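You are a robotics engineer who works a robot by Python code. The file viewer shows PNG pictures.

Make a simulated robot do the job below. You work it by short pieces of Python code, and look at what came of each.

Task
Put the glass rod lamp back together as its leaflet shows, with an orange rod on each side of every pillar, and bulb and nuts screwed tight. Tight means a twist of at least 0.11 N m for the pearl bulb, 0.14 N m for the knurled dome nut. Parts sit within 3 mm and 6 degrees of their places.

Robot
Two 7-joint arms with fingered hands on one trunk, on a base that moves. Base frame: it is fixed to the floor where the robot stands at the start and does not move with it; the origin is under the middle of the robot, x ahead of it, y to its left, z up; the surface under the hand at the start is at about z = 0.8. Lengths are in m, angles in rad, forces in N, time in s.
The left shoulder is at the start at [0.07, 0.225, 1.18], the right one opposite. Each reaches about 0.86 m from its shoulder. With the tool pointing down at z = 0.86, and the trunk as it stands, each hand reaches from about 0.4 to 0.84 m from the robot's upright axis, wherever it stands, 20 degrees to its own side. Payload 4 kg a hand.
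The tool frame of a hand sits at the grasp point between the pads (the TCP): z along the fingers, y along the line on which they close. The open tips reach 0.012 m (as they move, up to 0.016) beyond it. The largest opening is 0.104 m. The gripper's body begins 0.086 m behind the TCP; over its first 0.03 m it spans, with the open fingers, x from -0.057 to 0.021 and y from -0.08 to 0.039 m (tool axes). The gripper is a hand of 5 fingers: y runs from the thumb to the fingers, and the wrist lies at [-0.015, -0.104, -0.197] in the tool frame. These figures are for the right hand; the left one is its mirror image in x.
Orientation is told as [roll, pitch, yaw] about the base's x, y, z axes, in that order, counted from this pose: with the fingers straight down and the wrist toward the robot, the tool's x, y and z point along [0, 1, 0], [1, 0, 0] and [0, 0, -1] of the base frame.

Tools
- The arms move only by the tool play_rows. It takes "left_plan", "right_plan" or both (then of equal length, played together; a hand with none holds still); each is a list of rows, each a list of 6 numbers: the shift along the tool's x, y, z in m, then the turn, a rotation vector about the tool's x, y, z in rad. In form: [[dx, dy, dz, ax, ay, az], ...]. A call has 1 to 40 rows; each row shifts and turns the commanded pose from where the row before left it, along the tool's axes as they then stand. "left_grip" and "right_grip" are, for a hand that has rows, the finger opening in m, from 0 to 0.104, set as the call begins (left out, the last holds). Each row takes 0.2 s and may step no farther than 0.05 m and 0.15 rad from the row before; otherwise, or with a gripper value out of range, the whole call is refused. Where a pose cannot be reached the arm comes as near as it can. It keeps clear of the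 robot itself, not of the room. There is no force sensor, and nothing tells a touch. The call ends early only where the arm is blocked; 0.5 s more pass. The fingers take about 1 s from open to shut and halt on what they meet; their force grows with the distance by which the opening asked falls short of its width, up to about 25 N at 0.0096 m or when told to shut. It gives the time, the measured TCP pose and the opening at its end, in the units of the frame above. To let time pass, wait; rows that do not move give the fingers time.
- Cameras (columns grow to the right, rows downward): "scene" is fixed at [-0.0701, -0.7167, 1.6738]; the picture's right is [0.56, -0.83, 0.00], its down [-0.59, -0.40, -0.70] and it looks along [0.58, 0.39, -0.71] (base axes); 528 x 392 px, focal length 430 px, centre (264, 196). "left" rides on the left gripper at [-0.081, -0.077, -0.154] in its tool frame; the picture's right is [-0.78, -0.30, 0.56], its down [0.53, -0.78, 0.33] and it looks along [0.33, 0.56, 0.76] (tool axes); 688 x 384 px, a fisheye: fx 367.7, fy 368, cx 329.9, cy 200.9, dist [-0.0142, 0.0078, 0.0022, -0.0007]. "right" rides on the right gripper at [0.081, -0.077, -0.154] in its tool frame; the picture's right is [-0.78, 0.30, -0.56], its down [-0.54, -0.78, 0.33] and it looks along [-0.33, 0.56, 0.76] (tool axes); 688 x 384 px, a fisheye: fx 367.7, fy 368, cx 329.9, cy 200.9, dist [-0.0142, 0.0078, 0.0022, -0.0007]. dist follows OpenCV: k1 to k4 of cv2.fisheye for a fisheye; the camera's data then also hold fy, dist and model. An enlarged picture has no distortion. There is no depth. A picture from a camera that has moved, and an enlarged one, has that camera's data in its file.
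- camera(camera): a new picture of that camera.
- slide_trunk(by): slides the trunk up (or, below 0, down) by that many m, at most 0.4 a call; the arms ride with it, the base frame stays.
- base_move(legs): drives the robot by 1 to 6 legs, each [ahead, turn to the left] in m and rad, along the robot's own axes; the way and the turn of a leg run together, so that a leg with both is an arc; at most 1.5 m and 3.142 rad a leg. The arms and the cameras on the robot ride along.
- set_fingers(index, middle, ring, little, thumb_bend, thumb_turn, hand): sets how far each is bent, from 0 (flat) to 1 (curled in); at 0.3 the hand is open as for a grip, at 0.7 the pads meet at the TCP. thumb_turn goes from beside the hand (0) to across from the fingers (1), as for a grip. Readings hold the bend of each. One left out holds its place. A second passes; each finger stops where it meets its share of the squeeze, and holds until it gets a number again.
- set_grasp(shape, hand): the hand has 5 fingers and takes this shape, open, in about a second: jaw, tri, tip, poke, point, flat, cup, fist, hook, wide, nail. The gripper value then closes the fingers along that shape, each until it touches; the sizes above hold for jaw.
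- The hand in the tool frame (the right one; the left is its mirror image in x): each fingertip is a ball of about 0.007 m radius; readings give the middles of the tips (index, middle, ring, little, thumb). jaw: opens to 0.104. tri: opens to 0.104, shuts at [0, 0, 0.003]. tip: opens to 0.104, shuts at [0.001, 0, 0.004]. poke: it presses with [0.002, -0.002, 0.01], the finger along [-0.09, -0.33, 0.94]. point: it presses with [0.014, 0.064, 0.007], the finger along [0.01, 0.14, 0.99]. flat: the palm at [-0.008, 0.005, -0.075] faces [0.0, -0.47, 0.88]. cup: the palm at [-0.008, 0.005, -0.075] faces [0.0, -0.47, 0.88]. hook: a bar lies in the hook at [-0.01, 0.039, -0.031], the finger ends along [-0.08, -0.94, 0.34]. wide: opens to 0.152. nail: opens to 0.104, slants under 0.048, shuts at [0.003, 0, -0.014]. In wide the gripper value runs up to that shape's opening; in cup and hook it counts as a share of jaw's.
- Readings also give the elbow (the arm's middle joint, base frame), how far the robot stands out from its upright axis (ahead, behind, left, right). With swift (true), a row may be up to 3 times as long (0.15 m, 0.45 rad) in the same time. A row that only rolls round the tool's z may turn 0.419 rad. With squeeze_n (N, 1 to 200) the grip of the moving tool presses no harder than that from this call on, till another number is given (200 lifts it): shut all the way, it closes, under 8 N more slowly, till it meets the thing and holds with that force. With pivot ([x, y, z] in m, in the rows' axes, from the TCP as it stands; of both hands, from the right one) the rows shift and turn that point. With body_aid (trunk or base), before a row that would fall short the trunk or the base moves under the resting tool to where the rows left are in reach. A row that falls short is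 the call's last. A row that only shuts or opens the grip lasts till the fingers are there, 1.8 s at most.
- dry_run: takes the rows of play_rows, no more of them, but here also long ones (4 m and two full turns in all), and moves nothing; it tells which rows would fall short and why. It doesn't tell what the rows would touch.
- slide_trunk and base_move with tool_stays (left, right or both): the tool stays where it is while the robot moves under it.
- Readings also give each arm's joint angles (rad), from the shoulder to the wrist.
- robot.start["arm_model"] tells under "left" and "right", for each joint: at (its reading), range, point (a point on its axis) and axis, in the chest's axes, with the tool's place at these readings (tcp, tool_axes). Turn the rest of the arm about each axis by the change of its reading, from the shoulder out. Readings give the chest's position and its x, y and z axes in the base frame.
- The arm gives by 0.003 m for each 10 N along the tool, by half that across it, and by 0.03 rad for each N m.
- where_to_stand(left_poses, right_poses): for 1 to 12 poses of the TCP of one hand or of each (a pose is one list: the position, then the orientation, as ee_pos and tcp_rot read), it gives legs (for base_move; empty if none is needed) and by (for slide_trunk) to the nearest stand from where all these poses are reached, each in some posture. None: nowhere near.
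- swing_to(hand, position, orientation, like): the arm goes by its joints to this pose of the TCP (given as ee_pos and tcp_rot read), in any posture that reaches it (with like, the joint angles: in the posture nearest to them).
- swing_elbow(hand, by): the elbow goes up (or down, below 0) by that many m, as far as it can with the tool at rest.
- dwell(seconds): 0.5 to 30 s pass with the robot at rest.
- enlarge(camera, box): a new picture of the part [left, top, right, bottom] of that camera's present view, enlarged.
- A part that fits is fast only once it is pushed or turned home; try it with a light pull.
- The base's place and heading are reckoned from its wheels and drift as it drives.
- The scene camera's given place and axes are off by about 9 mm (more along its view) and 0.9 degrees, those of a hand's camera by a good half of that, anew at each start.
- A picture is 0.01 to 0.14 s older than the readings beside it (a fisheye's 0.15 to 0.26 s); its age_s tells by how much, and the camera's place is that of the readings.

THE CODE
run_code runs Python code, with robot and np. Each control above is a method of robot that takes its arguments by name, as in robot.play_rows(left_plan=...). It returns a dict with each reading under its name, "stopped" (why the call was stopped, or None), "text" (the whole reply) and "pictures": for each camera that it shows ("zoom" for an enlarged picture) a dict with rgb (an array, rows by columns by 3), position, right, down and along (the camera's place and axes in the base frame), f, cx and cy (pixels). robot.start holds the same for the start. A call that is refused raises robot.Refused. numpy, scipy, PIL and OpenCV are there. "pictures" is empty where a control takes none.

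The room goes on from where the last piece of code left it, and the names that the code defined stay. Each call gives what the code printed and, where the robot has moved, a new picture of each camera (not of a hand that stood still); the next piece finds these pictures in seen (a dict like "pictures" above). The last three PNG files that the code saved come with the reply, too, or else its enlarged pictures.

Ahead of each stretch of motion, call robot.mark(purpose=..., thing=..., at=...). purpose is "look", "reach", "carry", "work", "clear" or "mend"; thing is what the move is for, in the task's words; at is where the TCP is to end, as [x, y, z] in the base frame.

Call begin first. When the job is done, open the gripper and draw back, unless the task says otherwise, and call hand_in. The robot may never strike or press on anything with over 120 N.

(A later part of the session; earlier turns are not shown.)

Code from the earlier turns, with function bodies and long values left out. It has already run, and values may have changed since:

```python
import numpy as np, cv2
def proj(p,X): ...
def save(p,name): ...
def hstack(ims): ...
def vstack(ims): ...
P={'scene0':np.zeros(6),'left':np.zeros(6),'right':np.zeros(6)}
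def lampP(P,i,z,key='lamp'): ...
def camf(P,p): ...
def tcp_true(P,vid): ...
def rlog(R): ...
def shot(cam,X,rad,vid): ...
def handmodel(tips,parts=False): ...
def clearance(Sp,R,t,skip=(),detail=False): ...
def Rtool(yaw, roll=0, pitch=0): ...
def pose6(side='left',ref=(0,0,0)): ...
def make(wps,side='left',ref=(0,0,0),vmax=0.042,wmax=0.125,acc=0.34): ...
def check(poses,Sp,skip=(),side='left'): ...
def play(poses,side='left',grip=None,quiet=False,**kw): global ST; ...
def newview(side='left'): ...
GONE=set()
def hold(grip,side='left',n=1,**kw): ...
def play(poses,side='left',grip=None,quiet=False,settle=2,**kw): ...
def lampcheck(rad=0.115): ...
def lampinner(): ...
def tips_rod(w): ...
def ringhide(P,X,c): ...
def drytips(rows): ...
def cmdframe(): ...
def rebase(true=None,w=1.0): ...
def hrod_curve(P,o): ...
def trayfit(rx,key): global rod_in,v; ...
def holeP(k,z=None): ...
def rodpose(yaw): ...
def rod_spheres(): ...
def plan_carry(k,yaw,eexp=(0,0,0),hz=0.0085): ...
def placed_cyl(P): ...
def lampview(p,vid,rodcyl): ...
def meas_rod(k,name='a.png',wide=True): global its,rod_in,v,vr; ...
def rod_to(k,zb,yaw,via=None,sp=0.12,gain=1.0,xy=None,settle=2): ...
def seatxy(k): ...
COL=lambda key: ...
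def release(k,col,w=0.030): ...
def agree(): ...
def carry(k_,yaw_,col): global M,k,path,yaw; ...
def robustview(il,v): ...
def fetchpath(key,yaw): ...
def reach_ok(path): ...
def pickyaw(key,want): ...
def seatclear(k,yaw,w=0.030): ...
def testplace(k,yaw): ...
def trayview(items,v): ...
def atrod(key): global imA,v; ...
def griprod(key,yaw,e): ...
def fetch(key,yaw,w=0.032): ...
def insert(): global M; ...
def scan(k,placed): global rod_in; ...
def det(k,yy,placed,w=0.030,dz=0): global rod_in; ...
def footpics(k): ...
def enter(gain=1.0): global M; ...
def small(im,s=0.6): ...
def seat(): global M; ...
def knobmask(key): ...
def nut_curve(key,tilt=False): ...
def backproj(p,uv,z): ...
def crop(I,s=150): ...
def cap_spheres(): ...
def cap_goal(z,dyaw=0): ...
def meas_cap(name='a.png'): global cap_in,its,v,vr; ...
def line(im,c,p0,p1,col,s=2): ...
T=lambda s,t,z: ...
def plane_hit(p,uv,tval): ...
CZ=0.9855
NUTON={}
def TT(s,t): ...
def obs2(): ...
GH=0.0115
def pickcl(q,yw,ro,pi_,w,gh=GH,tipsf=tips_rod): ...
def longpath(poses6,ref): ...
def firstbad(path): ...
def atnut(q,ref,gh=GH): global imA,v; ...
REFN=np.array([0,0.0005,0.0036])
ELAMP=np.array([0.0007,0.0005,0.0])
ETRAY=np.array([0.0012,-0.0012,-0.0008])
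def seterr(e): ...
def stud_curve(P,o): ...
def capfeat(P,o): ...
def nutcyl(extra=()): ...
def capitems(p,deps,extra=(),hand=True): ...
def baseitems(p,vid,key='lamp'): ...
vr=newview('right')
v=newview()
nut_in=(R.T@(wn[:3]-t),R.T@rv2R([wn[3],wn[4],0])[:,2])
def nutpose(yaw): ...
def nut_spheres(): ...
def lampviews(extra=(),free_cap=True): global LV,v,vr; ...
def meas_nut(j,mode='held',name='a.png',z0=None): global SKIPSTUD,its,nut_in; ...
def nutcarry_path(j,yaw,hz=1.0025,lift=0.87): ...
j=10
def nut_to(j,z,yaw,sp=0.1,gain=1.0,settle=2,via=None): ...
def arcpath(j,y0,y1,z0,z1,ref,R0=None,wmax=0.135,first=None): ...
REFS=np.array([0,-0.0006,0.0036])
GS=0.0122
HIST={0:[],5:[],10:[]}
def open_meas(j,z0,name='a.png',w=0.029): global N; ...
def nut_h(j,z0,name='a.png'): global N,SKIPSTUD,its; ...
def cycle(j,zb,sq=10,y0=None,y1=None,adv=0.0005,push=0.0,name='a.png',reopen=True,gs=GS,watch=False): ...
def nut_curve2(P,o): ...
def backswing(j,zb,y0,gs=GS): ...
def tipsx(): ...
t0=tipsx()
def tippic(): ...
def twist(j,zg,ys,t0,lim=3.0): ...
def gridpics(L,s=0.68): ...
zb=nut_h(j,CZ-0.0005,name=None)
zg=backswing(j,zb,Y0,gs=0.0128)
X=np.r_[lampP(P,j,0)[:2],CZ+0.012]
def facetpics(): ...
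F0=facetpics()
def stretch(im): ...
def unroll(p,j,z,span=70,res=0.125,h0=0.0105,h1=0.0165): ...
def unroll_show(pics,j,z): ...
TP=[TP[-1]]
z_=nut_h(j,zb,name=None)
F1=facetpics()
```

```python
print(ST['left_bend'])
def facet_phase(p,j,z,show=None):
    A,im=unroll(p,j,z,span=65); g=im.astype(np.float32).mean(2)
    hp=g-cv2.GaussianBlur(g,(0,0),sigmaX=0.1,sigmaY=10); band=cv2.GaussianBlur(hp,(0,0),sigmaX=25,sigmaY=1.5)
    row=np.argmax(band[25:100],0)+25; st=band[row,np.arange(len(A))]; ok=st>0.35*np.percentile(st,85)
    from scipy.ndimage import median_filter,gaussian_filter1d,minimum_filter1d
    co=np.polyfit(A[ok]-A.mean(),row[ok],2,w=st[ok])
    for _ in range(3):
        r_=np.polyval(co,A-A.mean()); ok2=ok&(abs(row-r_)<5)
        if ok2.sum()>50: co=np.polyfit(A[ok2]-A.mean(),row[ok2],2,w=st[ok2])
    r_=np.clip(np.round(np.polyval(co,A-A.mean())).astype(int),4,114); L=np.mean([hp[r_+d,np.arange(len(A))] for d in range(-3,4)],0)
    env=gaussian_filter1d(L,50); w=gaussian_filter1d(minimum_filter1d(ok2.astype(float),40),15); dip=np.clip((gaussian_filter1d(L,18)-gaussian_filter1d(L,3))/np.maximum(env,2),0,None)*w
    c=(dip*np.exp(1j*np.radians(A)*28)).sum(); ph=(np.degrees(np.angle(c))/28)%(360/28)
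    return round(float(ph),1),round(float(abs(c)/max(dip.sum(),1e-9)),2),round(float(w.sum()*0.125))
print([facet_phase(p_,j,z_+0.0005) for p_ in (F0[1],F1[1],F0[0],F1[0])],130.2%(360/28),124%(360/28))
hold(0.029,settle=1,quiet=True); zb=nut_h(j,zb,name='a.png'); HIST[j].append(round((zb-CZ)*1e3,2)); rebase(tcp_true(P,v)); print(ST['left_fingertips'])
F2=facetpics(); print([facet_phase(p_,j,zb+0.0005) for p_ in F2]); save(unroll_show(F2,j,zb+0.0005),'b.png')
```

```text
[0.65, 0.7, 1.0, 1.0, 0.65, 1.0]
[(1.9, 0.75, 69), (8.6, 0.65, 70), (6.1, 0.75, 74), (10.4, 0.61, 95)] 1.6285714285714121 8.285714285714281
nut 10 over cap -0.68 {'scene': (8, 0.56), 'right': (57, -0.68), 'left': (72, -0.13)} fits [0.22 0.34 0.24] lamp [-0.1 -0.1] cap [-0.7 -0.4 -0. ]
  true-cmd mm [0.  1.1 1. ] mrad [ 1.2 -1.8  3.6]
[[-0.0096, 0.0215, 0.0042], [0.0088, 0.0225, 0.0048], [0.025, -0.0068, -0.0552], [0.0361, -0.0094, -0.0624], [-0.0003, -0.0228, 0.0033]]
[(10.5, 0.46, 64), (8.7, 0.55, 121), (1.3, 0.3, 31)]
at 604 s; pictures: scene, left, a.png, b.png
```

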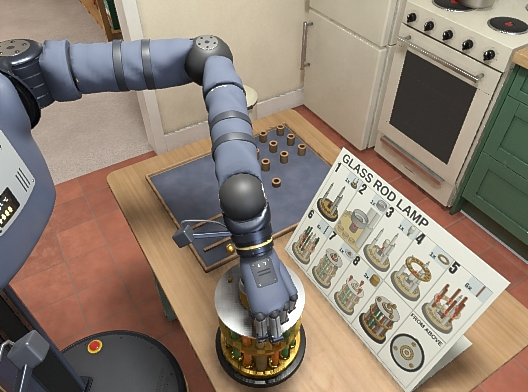

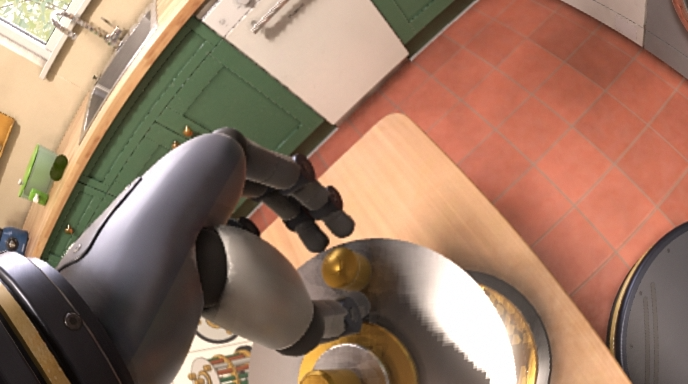

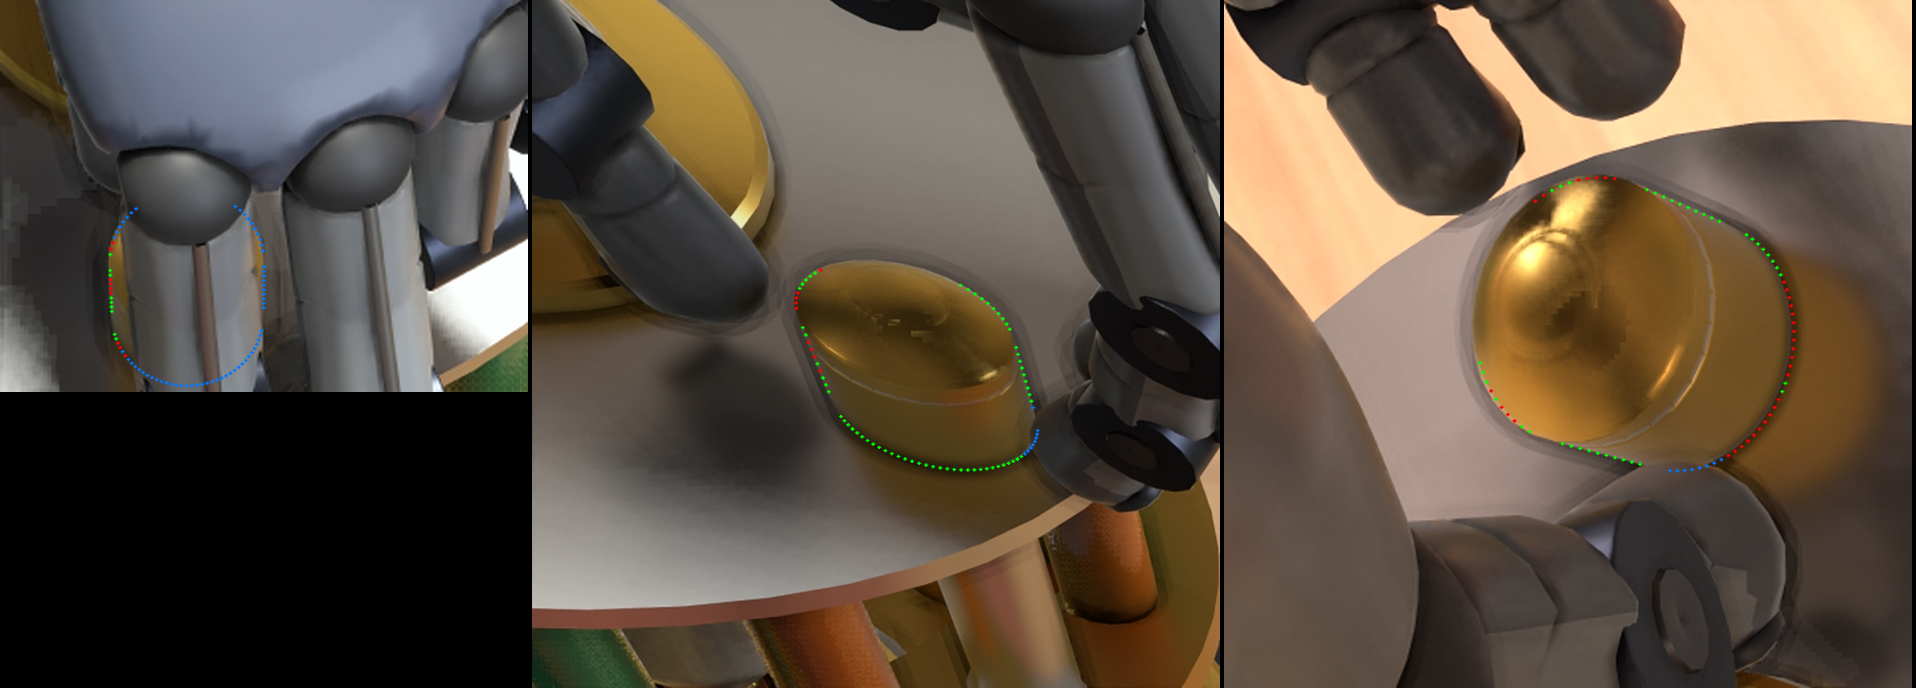

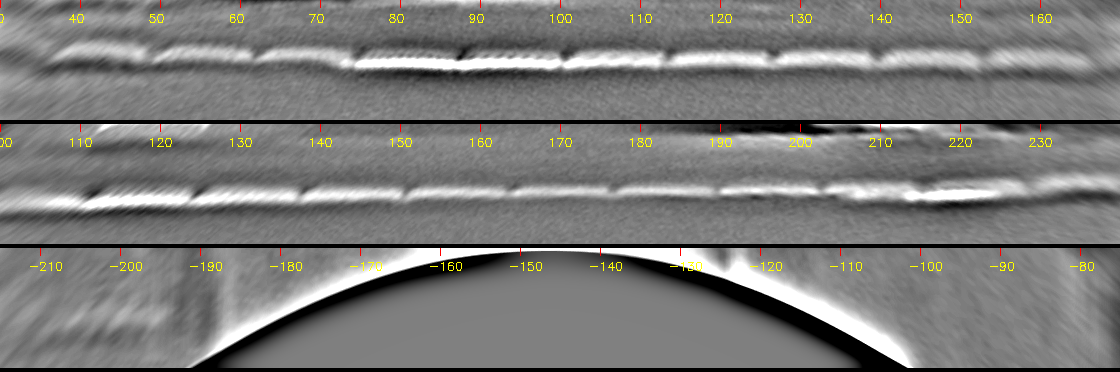

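```python
def probe(j,zb,tag=''):
    global F
    lampviews([(*lampP(P,j,0)[:2],0.014,zb-0.002,zb+0.024)]); R,t=tcp_true(P,v); Rc,tc=cmdframe(); X=np.r_[lampP(P,j,0)[:2],zb+0.012]; F=[]
    for cam_,vid_ in (('left',v),('right',vr),('scene',v)):
        try: F.append(shot(cam_,X,0.0165,vid_))
        except Exception as e: pass
    ph={p_['cam']:facet_phase(p_,j,zb+0.0005) for p_ in F}; TP.append(tippic()); T=tipsx()
    e=R.T@(t-tc-ELAMP); dyaw=rlog(R@Rc.T)[2]; rd=np.array(ST['left_ee_pos'])
    print(tag,'yaw',round(np.degrees(ST['left_tcp_rot'][2]),1),'facets',ph,'| hand off (tool) mm',(e*1e3).round(1),'lag mrad %.1f'%(dyaw*1e3),'| tips x',T[:,0],'y',T[:,1],'| lamp',(LV['shift']*1e3).round(1))
    return dict(ph=ph,e=e,T=T,lag=dyaw)
SKIPSTUD=j; TP=[]
zg=backswing(j,zb,-88,gs=0.0125); hold(0.0,squeeze_n=20,settle=1,quiet=True); r0=probe(j,zb,'gripped'); s=lampP(P,j,0)[:2]; yy=-88
for i in range(3):
    yy-=5; play(make([((*s,zg,yy,0,0),0,1)],ref=REFS),settle=1,quiet=True); r=probe(j,zb)
    if abs(r['e'][0]-r0['e'][0])>0.0025 or abs(r['T'][2,0])>4: break
save(gridpics(TP),'b.png')
```

```text
gripped yaw -87.9 facets {'left': (8.2, 0.79, 38), 'right': (9.6, 0.76, 67), 'scene': (2.0, 0.42, 35)} | hand off (tool) mm [-0.2 -0.7  0.7] lag mrad 3.0 | tips x [-8.6  8.9  0.4] y [ 11.2  13.1 -15.4] | lamp [ 0.  -0.1]
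 yaw -93.0 facets {'left': (3.9, 0.12, 14), 'right': (9.6, 0.78, 68), 'scene': (12.3, 0.34, 34)} | hand off (tool) mm [-2.4 -2.3  0.5] lag mrad -10.8 | tips x [-9.3  8.9 -0.3] y [ 12.2  13.1 -14.8] | lamp [ 0.  -0.1]
 yaw -97.9 facets {'left': (2.1, 0.38, 21), 'right': (9.1, 0.77, 66), 'scene': (9.6, 0.28, 30)} | hand off (tool) mm [-2.2 -1.7  0.8] lag mrad -6.4 | tips x [-9.3  8.9 -2.6] y [ 12.2  13.1 -15.5] | lamp [ 0.  -0.1]
 yaw -102.6 facets {'left': (8.5, 0.63, 11), 'right': (8.9, 0.86, 62), 'scene': (2.7, 0.22, 44)} | hand off (tool) mm [-2.  -1.2  1.2] lag mrad -9.6 | tips x [-9.3  8.9 -3. ] y [ 12.2  13.1 -14.6] | lamp [-0.  -0.1]
at 610 s; pictures: scene, left, b.png
```

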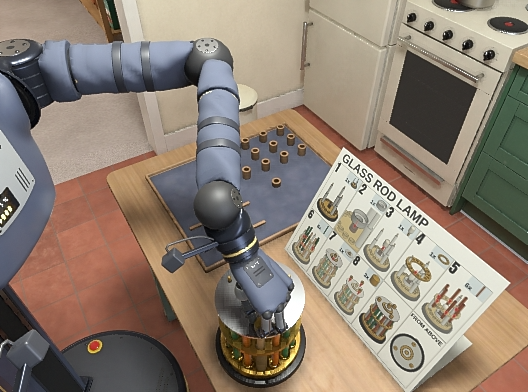

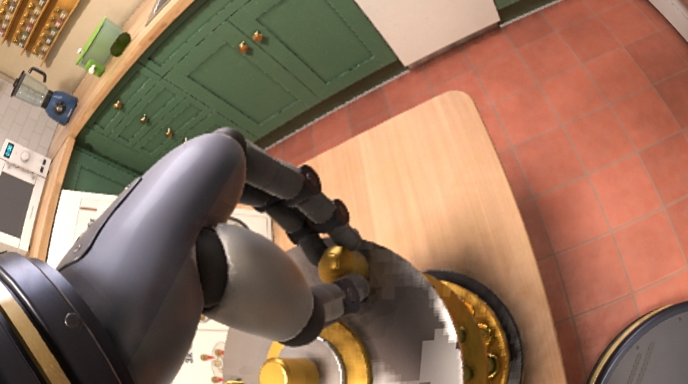

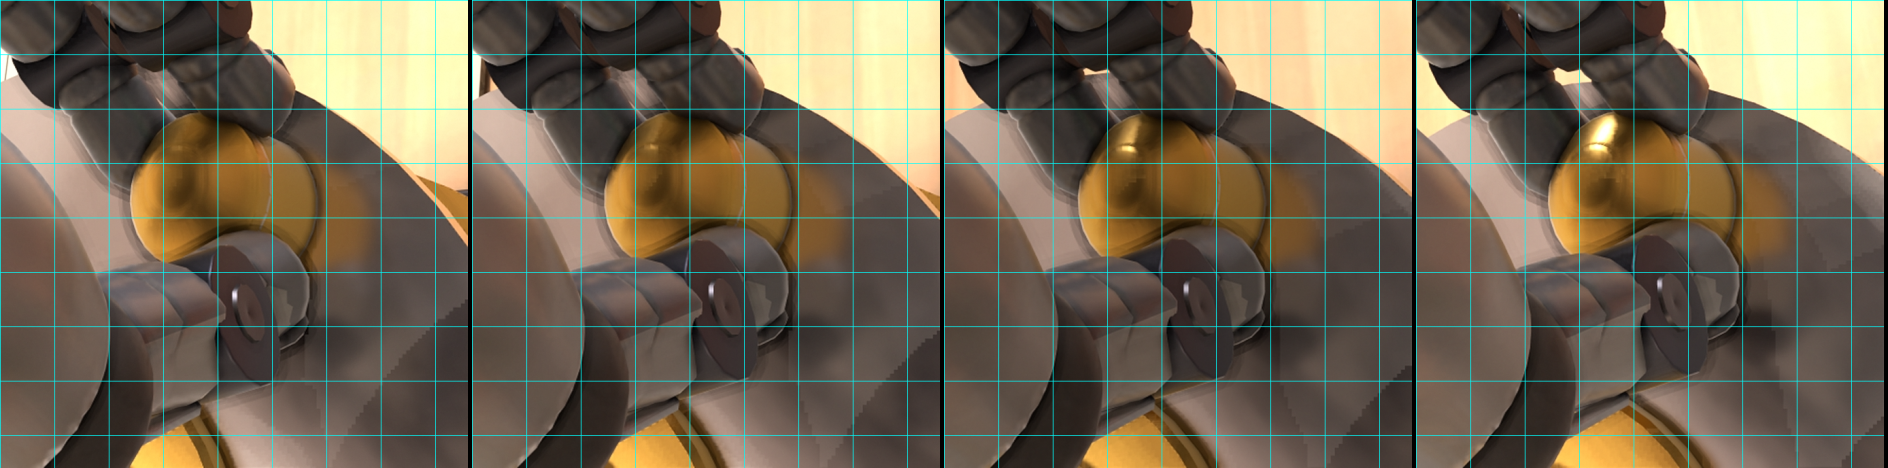

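```python
import inspect, glob
import re
src={f:open(f).read() for f in sorted(glob.glob('lib*.py'))}
def show(name):
    last=None
    for f,s in src.items():
        for m_ in re.finditer(r'^def '+name+r'\(.*?(?=^\S)',s+'\nX',flags=re.S|re.M): last=(f,m_.group(0))
    print('#',last[0]) if last else print('none',name)
    if last: print(last[1])
for n_ in ['make','check','est','pose6','reach_ok','play','dry','clearance','sync','cmdframe']: show(n_)
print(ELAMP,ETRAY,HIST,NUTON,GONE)
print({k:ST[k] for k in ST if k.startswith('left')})
```

```text
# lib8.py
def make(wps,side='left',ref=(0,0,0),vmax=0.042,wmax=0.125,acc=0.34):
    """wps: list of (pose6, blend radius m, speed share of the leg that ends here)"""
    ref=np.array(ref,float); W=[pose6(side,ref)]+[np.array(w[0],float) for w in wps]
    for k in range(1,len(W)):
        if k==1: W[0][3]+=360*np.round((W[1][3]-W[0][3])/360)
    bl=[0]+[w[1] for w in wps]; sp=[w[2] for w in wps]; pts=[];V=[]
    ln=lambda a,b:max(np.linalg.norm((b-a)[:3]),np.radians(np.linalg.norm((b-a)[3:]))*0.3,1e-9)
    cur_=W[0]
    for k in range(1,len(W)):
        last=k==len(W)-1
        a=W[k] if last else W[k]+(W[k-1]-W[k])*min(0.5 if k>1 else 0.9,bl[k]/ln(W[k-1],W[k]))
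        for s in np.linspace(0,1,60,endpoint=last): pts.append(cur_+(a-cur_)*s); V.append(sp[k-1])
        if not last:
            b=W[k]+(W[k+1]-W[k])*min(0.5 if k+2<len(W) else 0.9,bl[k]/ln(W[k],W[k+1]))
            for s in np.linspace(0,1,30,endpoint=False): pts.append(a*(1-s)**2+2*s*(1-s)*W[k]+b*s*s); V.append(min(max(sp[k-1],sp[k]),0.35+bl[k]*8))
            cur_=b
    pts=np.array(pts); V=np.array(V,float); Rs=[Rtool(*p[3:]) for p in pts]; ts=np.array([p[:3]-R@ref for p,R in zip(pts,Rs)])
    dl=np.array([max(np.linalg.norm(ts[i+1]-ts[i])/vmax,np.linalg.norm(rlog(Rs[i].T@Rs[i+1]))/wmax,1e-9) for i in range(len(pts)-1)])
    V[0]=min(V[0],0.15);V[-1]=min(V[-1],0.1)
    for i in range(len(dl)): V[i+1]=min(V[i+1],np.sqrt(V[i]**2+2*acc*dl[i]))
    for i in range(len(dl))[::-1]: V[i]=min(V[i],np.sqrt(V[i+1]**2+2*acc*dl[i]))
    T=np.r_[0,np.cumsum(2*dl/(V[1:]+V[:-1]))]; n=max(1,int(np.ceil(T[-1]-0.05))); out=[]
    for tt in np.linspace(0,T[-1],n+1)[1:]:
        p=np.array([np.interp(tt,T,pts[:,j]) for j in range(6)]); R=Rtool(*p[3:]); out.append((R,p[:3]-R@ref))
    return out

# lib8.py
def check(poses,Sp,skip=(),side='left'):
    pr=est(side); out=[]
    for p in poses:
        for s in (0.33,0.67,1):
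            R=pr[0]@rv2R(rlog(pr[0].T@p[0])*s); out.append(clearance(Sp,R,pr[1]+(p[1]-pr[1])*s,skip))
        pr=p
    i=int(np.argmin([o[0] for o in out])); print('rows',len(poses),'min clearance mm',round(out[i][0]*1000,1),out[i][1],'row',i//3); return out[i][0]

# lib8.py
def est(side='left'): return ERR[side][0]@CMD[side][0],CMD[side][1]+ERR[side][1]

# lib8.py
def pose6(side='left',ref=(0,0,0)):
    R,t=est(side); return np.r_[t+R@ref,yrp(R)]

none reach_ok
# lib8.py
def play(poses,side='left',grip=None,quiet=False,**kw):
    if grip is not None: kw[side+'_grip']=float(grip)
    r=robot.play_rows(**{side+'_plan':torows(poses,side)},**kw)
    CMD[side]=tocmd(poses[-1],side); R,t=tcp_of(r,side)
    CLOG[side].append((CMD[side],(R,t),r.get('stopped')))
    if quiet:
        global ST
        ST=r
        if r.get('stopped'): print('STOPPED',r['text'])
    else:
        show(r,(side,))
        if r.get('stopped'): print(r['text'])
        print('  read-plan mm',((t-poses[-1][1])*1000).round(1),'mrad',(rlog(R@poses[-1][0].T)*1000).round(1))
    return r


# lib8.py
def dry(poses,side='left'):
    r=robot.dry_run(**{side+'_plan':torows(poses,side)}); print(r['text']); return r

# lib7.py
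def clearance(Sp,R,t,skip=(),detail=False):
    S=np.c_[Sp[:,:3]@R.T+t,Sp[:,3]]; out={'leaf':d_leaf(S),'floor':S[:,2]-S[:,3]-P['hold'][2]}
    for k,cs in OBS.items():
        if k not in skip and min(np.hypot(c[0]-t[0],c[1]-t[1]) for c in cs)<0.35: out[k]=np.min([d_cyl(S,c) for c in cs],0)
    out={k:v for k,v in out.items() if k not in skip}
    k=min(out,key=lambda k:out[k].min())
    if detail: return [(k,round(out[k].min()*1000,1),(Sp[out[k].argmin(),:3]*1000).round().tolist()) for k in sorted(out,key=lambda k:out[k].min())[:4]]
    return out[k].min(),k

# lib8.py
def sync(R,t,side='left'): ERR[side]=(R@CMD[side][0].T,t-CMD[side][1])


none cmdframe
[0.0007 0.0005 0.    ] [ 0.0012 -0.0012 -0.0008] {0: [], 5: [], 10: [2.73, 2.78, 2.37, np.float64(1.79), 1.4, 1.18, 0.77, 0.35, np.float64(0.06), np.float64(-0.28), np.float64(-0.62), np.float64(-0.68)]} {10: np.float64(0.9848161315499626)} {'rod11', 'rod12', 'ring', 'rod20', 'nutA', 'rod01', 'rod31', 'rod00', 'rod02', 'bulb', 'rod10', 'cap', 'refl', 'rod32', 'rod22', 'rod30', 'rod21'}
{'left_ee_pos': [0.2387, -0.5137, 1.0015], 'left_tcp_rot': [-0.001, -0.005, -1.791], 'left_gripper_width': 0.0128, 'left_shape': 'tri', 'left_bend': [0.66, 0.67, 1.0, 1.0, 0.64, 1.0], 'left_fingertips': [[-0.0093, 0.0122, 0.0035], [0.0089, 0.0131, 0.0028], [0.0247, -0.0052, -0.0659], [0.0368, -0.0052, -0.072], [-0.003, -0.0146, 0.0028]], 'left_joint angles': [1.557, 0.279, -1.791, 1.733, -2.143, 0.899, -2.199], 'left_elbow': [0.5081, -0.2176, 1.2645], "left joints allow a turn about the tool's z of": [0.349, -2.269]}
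at 610 s; pictures: none, as the robot has not moved
```

```python
obs2(); print(pose6(ref=REFS))
for yw in (-25,-20,-13,-5,0): print(yw,pickcl('B',yw,0,0,0.030))
nx=P['nutB']; yw=-13
p=pose6(ref=REFN)
W=[((p[0],p[1],1.055,p[3]+10,0,0),0.035,0.8),((0.37,-0.35,1.055,-45,0,0),0.06,1),((*nx,0.88,yw,0,0),0.045,1),((*nx,0.8055+GH+0.012,yw,0,0),0,0.45)]
path=make(W,ref=REFN); check(path,handmodel(tips_rod(0.030)),skip=('stud10',)); print(reach_ok(path))
print([round(clearance(handmodel(tips_rod(0.030)),*q_)[0]*1e3,1) for q_ in path])
```

```text
[   0.2403   -0.5128    0.998  -103.        0.       -0.    ]
-25 [('rim', 0.0), ('floor', 4.1), ('nutB', 5.0)]
-20 [('rim', 1.8), ('floor', 4.1), ('nutB', 5.0)]
-13 [('floor', 4.1), ('rim', 4.3), ('nutB', 5.0)]
-5 [('rim', 1.6), ('floor', 4.1), ('nutB', 5.0)]
0 [('rim', -0.1), ('floor', 4.1), ('nutB', 5.0)]
rows 19 min clearance mm 7.0 nutB row 18
True
[np.float64(7.7), np.float64(23.8), np.float64(34.9), np.float64(36.5), np.float64(29.3), np.float64(25.6), np.float64(28.3), np.float64(49.2), np.float64(62.1), np.float64(64.0), np.float64(68.4), np.float64(76.4), np.float64(92.6), np.float64(106.4), np.float64(84.0), np.float64(58.1), np.float64(32.3), np.float64(14.0), np.float64(7.0)]
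at 610 s; pictures: scene
```

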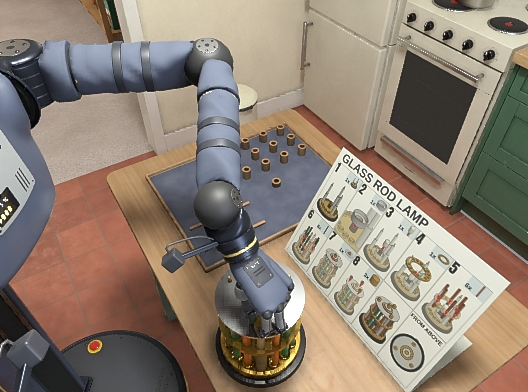

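```python
robot.mark(purpose='clear',thing='first dome nut',at=[0.239,-0.514,1.055])
hold(0.030,settle=0,quiet=True)
zA=nut_h(10,CZ,name='a.png')
```

```text
nut 10 over cap -0.69 {'scene': (32, -0.81), 'right': (65, -0.66), 'left': (45, -1.47)} fits [0.42 0.33 0.29] lamp [ 0.  -0.1] cap [-0.8 -0.6 -0.4]
at 612 s; pictures: scene, left, a.png
```

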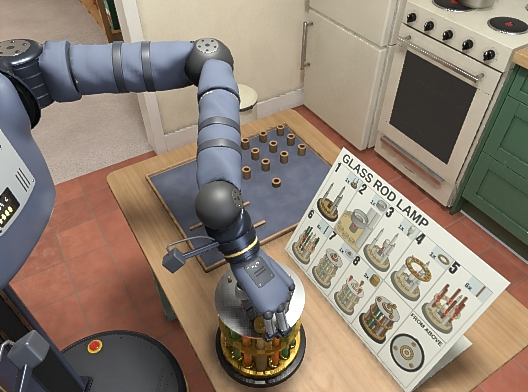

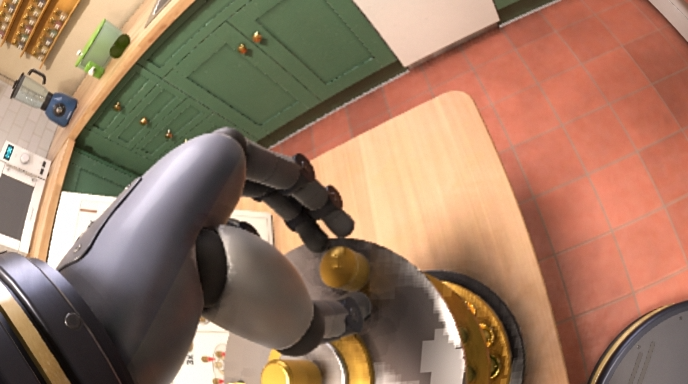

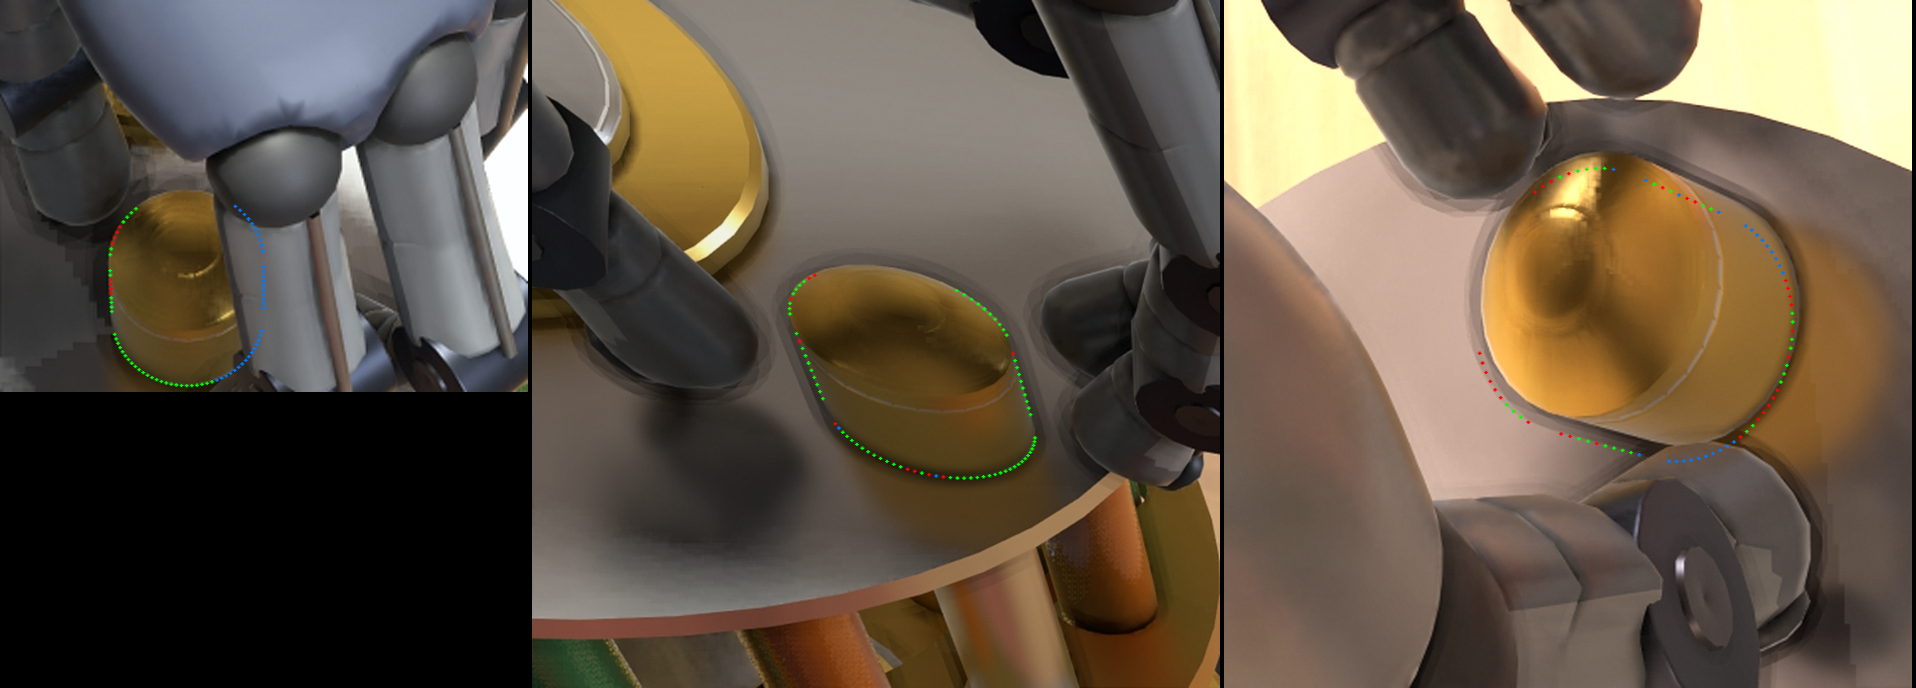

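```python
obs2(); seterr(ETRAY); nx=P['nutB']; yw=-13
p=pose6(ref=REFN)
W=[((p[0],p[1],1.055,p[3]+10,0,0),0.035,0.8),((0.37,-0.35,1.055,-45,0,0),0.06,1),((*nx,0.88,yw,0,0),0.045,1),((*nx,0.8055+GH+0.012,yw,0,0),0,0.45)]
path=make(W,ref=REFN); c=check(path,handmodel(tips_rod(0.030)),skip=('stud10',)); assert c>0.003 and reach_ok(path)
robot.mark(purpose='reach',thing='second dome nut',at=[float(nx[0]),float(nx[1]),0.82])
play(path)
e,m=atnut('B',REFN,gh=GH+0.012); save(imA,'a.png')
```

```text
rows 19 min clearance mm 7.0 nutB row 18
Traceback (most recent call last):
  File "code200", line 6, in <module>
    play(path)
    ~~~~^^^^^^
  File "code45", line 5, in play
    def play(poses,side='left',grip=None,quiet=False,settle=2,**kw): return _play0(list(poses)+[poses[-1]]*settle,side,grip,quiet,**kw)
                                                                            ~~~~~~^^^^^^^^^^^^^^^^^^^^^^^^^^^^^^^^^^^^^^^^^^^^^^^^^^^^^
TypeError: show() takes 1 positional argument but 2 were given
at 616 s; pictures: scene, left
```

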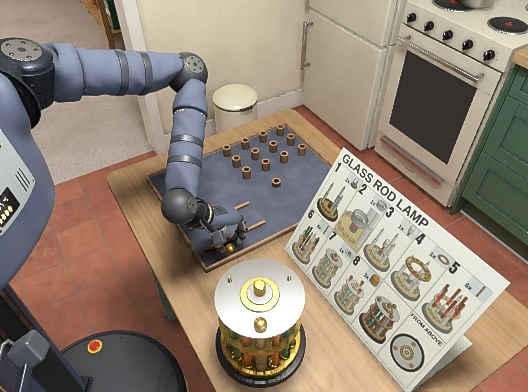

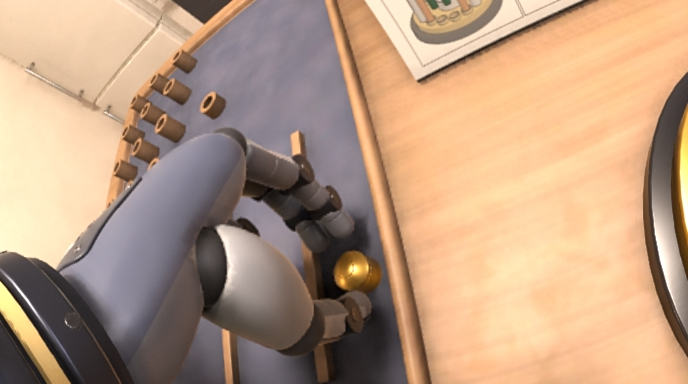

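```python
showsrc=show
showsrc('show'); showsrc('newview')
last=None
for f,s_ in sorted(src.items(),key=lambda kv:int(re.sub(r'\D','',kv[0]) or 1)):
    for m_ in re.finditer(r'^def show\(.*?(?=^\S)',s_+'\nX',flags=re.S|re.M): last=(f,m_.group(0))
print(last)
```

```text
none show
none newview
None
at 616 s; pictures: none, as the robot has not moved
```

```python
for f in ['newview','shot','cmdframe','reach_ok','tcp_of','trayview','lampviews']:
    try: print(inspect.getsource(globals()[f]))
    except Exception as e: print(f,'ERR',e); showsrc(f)
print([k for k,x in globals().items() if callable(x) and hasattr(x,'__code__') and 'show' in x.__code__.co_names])
```

```text
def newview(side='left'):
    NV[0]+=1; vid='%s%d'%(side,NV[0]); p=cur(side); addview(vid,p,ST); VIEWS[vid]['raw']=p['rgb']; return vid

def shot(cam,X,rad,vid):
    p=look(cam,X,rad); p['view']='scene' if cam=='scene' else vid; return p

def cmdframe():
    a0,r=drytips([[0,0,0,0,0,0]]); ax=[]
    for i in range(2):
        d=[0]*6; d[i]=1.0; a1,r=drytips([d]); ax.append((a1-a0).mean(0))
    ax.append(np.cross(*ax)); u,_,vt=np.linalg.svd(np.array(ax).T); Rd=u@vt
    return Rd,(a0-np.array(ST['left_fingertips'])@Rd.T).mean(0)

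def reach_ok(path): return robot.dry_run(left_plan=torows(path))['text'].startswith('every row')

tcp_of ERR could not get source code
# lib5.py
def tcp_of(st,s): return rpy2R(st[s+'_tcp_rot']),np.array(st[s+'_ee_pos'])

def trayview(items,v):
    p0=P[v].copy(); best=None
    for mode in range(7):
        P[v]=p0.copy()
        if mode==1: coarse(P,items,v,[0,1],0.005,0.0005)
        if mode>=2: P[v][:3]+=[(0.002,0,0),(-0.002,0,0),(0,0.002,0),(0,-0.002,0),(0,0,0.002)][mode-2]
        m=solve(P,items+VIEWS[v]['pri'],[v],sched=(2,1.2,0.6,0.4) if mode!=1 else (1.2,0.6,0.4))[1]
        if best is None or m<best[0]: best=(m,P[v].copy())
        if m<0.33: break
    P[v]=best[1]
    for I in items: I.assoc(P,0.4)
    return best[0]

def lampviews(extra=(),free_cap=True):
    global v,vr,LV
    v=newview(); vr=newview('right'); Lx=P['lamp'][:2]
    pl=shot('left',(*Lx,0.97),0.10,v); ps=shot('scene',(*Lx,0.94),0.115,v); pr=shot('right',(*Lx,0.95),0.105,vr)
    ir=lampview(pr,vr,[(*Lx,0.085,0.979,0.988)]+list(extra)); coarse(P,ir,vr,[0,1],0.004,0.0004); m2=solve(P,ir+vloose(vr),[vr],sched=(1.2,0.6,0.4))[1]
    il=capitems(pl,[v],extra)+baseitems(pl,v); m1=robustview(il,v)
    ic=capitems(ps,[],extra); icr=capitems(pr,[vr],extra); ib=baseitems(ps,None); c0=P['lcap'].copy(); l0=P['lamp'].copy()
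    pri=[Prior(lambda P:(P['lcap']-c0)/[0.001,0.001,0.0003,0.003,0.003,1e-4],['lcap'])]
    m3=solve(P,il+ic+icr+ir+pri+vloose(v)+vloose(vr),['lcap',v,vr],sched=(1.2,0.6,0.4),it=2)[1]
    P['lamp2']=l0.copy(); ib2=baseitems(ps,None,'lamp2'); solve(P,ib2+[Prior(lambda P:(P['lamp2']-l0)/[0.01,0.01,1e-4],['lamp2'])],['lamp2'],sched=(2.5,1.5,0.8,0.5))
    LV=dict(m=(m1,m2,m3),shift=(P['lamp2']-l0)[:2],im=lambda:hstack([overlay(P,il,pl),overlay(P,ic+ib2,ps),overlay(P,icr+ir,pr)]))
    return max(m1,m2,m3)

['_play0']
at 616 s; pictures: none, as the robot has not moved
```

```python
def show(r,sides=('left',)):
    global ST
    ST=r
    for s_ in sides: print(s_,'pos',r[s_+'_ee_pos'],'rot deg',np.degrees(r[s_+'_tcp_rot']).round(1),'width',r[s_+'_gripper_width'],'clock',r.get('clock'),'stopped',r.get('stopped'))
r=robot.camera(camera='left'); print([k for k in r])
if 'left_ee_pos' in r: show(r)
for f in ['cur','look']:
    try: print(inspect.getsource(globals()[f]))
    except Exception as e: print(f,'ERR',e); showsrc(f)
```

```text
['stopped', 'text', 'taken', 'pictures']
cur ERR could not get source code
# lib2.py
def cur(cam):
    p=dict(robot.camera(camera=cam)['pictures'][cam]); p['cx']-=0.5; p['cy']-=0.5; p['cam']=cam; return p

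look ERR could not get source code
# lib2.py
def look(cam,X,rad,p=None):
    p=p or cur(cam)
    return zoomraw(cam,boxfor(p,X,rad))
at 616 s; pictures: none, as the robot has not moved
```

```python
show(robot.dwell(seconds=0.5))
e,m=atnut('B',REFN,gh=GH+0.012); save(imA,'a.png')
```

```text
left pos [0.4475, -0.2802, 0.8356] rot deg [ -0.2  -0.3 -13.1] width 0.0301 clock 616.7 stopped None
at nut B fit 0.27 66 error in tool mm [ 0.1 -0.3  2.2] world [-0.2  0.1 -2.2] view shift [ 0.5  0.7  0.4  1.4  1.  -0.5]
at 617 s; pictures: scene, a.png
```

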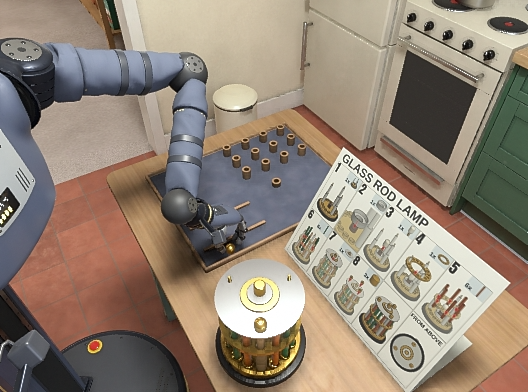

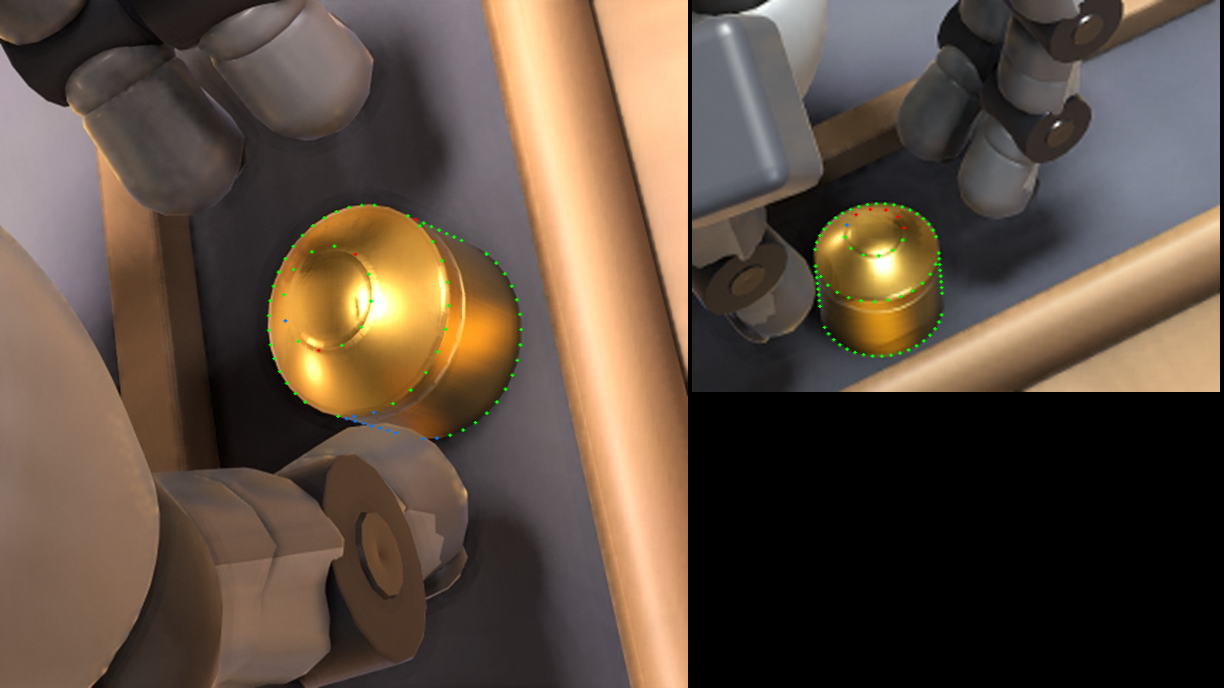

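```python
rebase(tcp_true(P,v),0.8)
path=make([((*nx,0.8055+GH,yw,0,0),0,0.2)],ref=REFN); check(path,handmodel(tips_rod(0.030)))
play(path,settle=1)
e,m=atnut('B',REFN); save(imA,'a.png')
```

```text
true-cmd mm [ 1.1 -1.   2.1] mrad [-2.3 -3.5 -1.7]
rows 2 min clearance mm 4.1 floor row 1
left pos [0.4469, -0.2811, 0.821] rot deg [  0.2   0.1 -13. ] width 0.0301 clock 617.4 stopped None
  read-plan mm [-0.3 -0.6  0.4] mrad [ 4.1  0.1 -0.1]
at nut B fit 0.39 72 error in tool mm [ 0.  -1.1  2.5] world [-1.   0.3 -2.5] view shift [-1.  -1.3 -1.9  1.9 -0.4 -1.4]
at 617 s; pictures: scene, left, a.png
```

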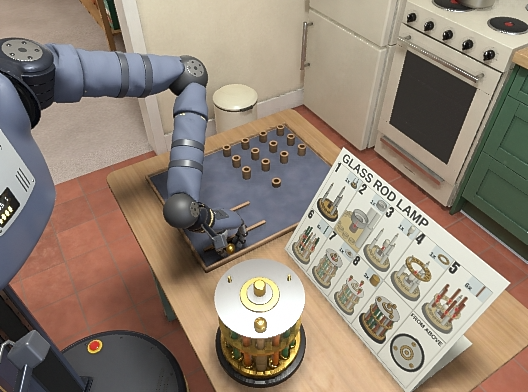

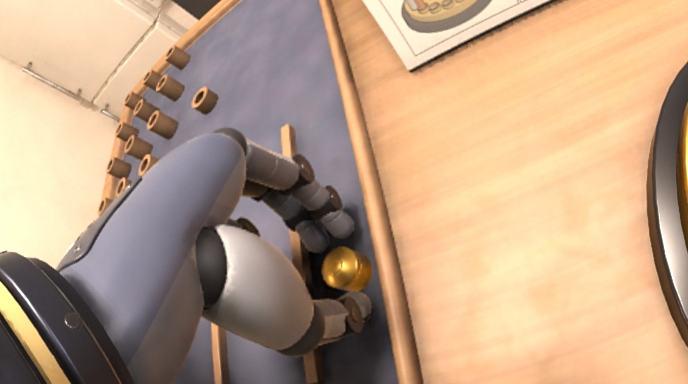

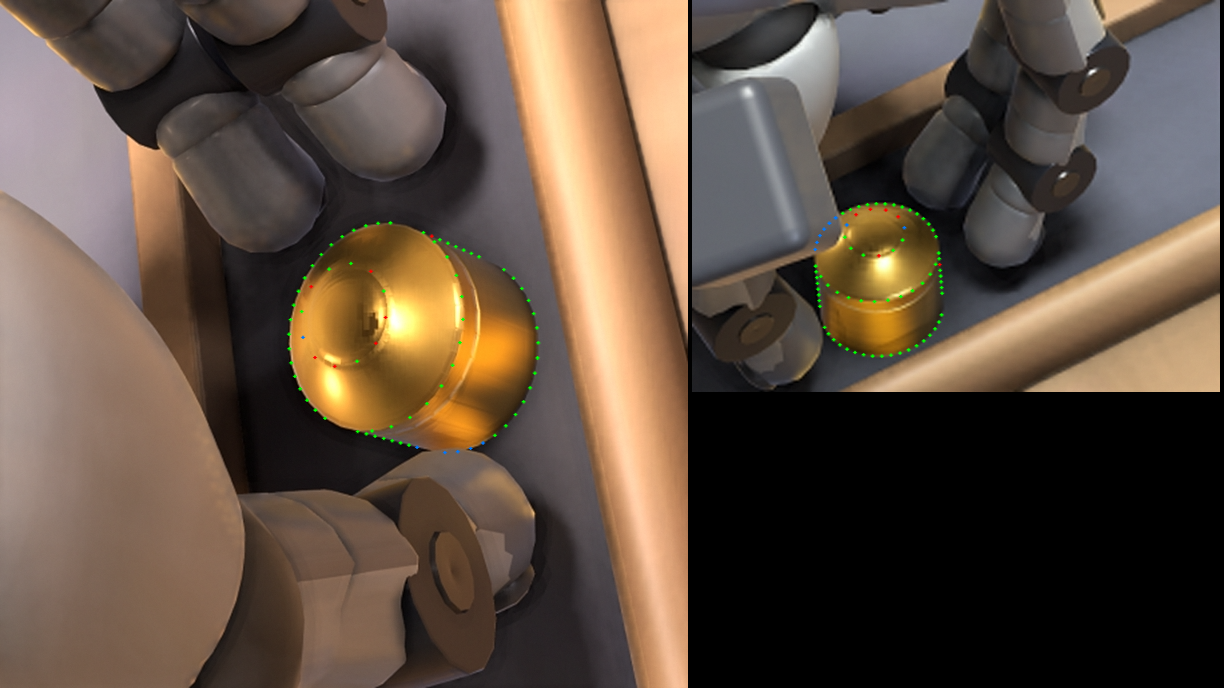

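```python
e,m=atnut('B',REFN); save(imA,'a.png')
```

```text
at nut B fit 0.4 72 error in tool mm [ 0.  -1.1  2.5] world [-1.   0.3 -2.5] view shift [-1.  -1.3 -1.9  1.9 -0.4 -1.4]
at 617 s; pictures: a.png
```

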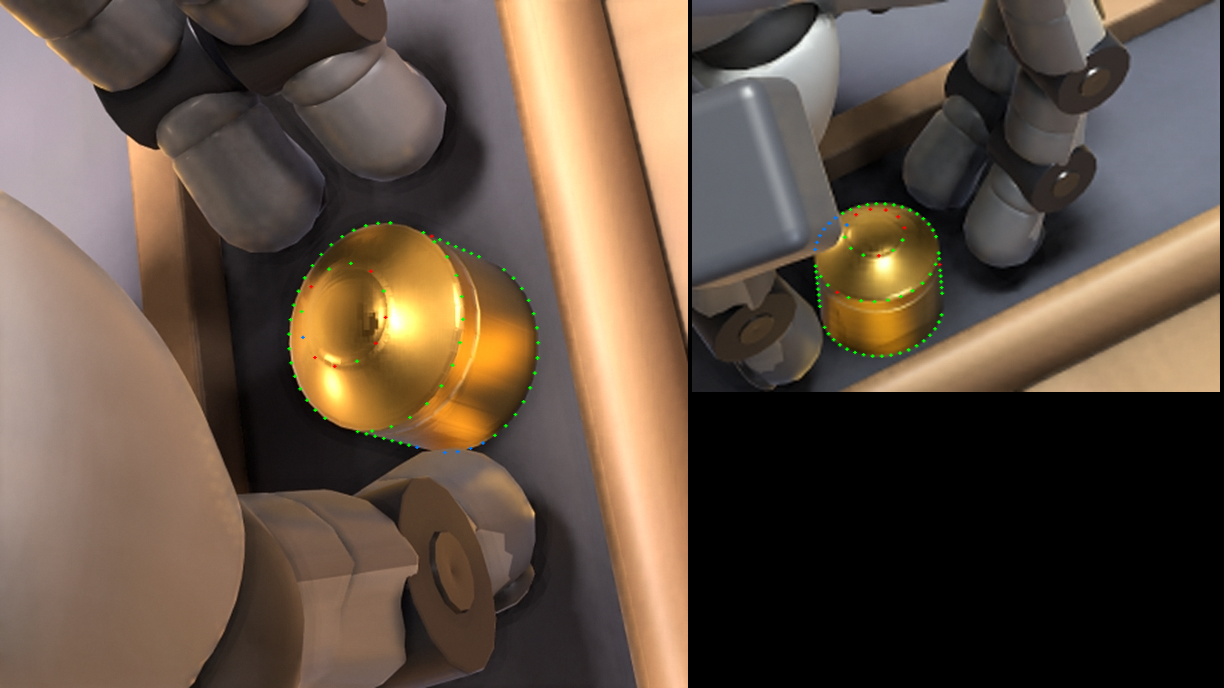

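```python
hold(0.0,squeeze_n=10,settle=1); print(tipsx())
v=newview(); X=np.r_[P['nutB'],0.816]; pa=shot('left',X,0.035,v); pb=shot('scene',X,0.035,v); save(hstack([pa['rgb'],pb['rgb']]),'a.png')
GONE.add('nutB'); print(nut_in)
j=5; obs2(); s=lampP(P,5,0)[:2]
for w_ in (0.029,0.026,0.0135):
  print(w_,[(y_,round(clearance(handmodel(tips_rod(w_)),Rtool(y_),np.r_[s,CZ+GS]-Rtool(y_)@REFS,skip=('stud5','lampbody'))[0]*1e3,1)) for y_ in range(70,-150,-10)])
```

```text
left pos [0.4469, -0.2811, 0.8208] rot deg [  0.2   0.1 -13. ] width 0.0145 clock 619.1 stopped None
  read-plan mm [-0.3 -0.6  0.2] mrad [ 4.1  0.1 -0.1]
[[ -8.8  13.1   4. ]
 [  8.8  15.7   4. ]
 [  0.  -15.7   3.2]]
(array([-0.0008, -0.0012,  0.0132]), array([ 0.0035,  0.0172, -0.9998]))
0.029 [(70, np.float64(16.7)), (60, np.float64(21.0)), (50, np.float64(26.0)), (40, np.float64(31.4)), (30, np.float64(37.0)), (20, np.float64(42.5)), (10, np.float64(43.7)), (0, np.float64(39.5)), (-10, np.float64(35.1)), (-20, np.float64(29.3)), (-30, np.float64(23.5)), (-40, np.float64(18.1)), (-50, np.float64(13.6)), (-60, np.float64(10.6)), (-70, np.float64(9.6)), (-80, np.float64(4.5)), (-90, np.float64(0.1)), (-100, np.float64(-0.7)), (-110, np.float64(2.7)), (-120, np.float64(8.8)), (-130, np.float64(12.0)), (-140, np.float64(13.2))]
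0.026 [(70, np.float64(17.1)), (60, np.float64(21.3)), (50, np.float64(26.2)), (40, np.float64(31.5)), (30, np.float64(36.9)), (20, np.float64(42.3)), (10, np.float64(43.0)), (0, np.float64(39.1)), (-10, np.float64(34.8)), (-20, np.float64(29.2)), (-30, np.float64(23.5)), (-40, np.float64(18.4)), (-50, np.float64(14.2)), (-60, np.float64(11.4)), (-70, np.float64(10.5)), (-80, np.float64(4.9)), (-90, np.float64(0.9)), (-100, np.float64(0.2)), (-110, np.float64(3.3)), (-120, np.float64(9.1)), (-130, np.float64(12.0)), (-140, np.float64(13.2))]
0.0135 [(70, np.float64(18.9)), (60, np.float64(22.6)), (50, np.float64(27.0)), (40, np.float64(31.7)), (30, np.float64(36.7)), (20, np.float64(41.7)), (10, np.float64(40.6)), (0, np.float64(37.7)), (-10, np.float64(33.5)), (-20, np.float64(28.9)), (-30, np.float64(24.6)), (-40, np.float64(21.0)), (-50, np.float64(18.2)), (-60, np.float64(16.5)), (-70, np.float64(13.9)), (-80, np.float64(8.3)), (-90, np.float64(4.5)), (-100, np.float64(3.6)), (-110, np.float64(5.8)), (-120, np.float64(10.5)), (-130, np.float64(12.0)), (-140, np.float64(13.2))]
at 619 s; pictures: scene, left, a.png
```

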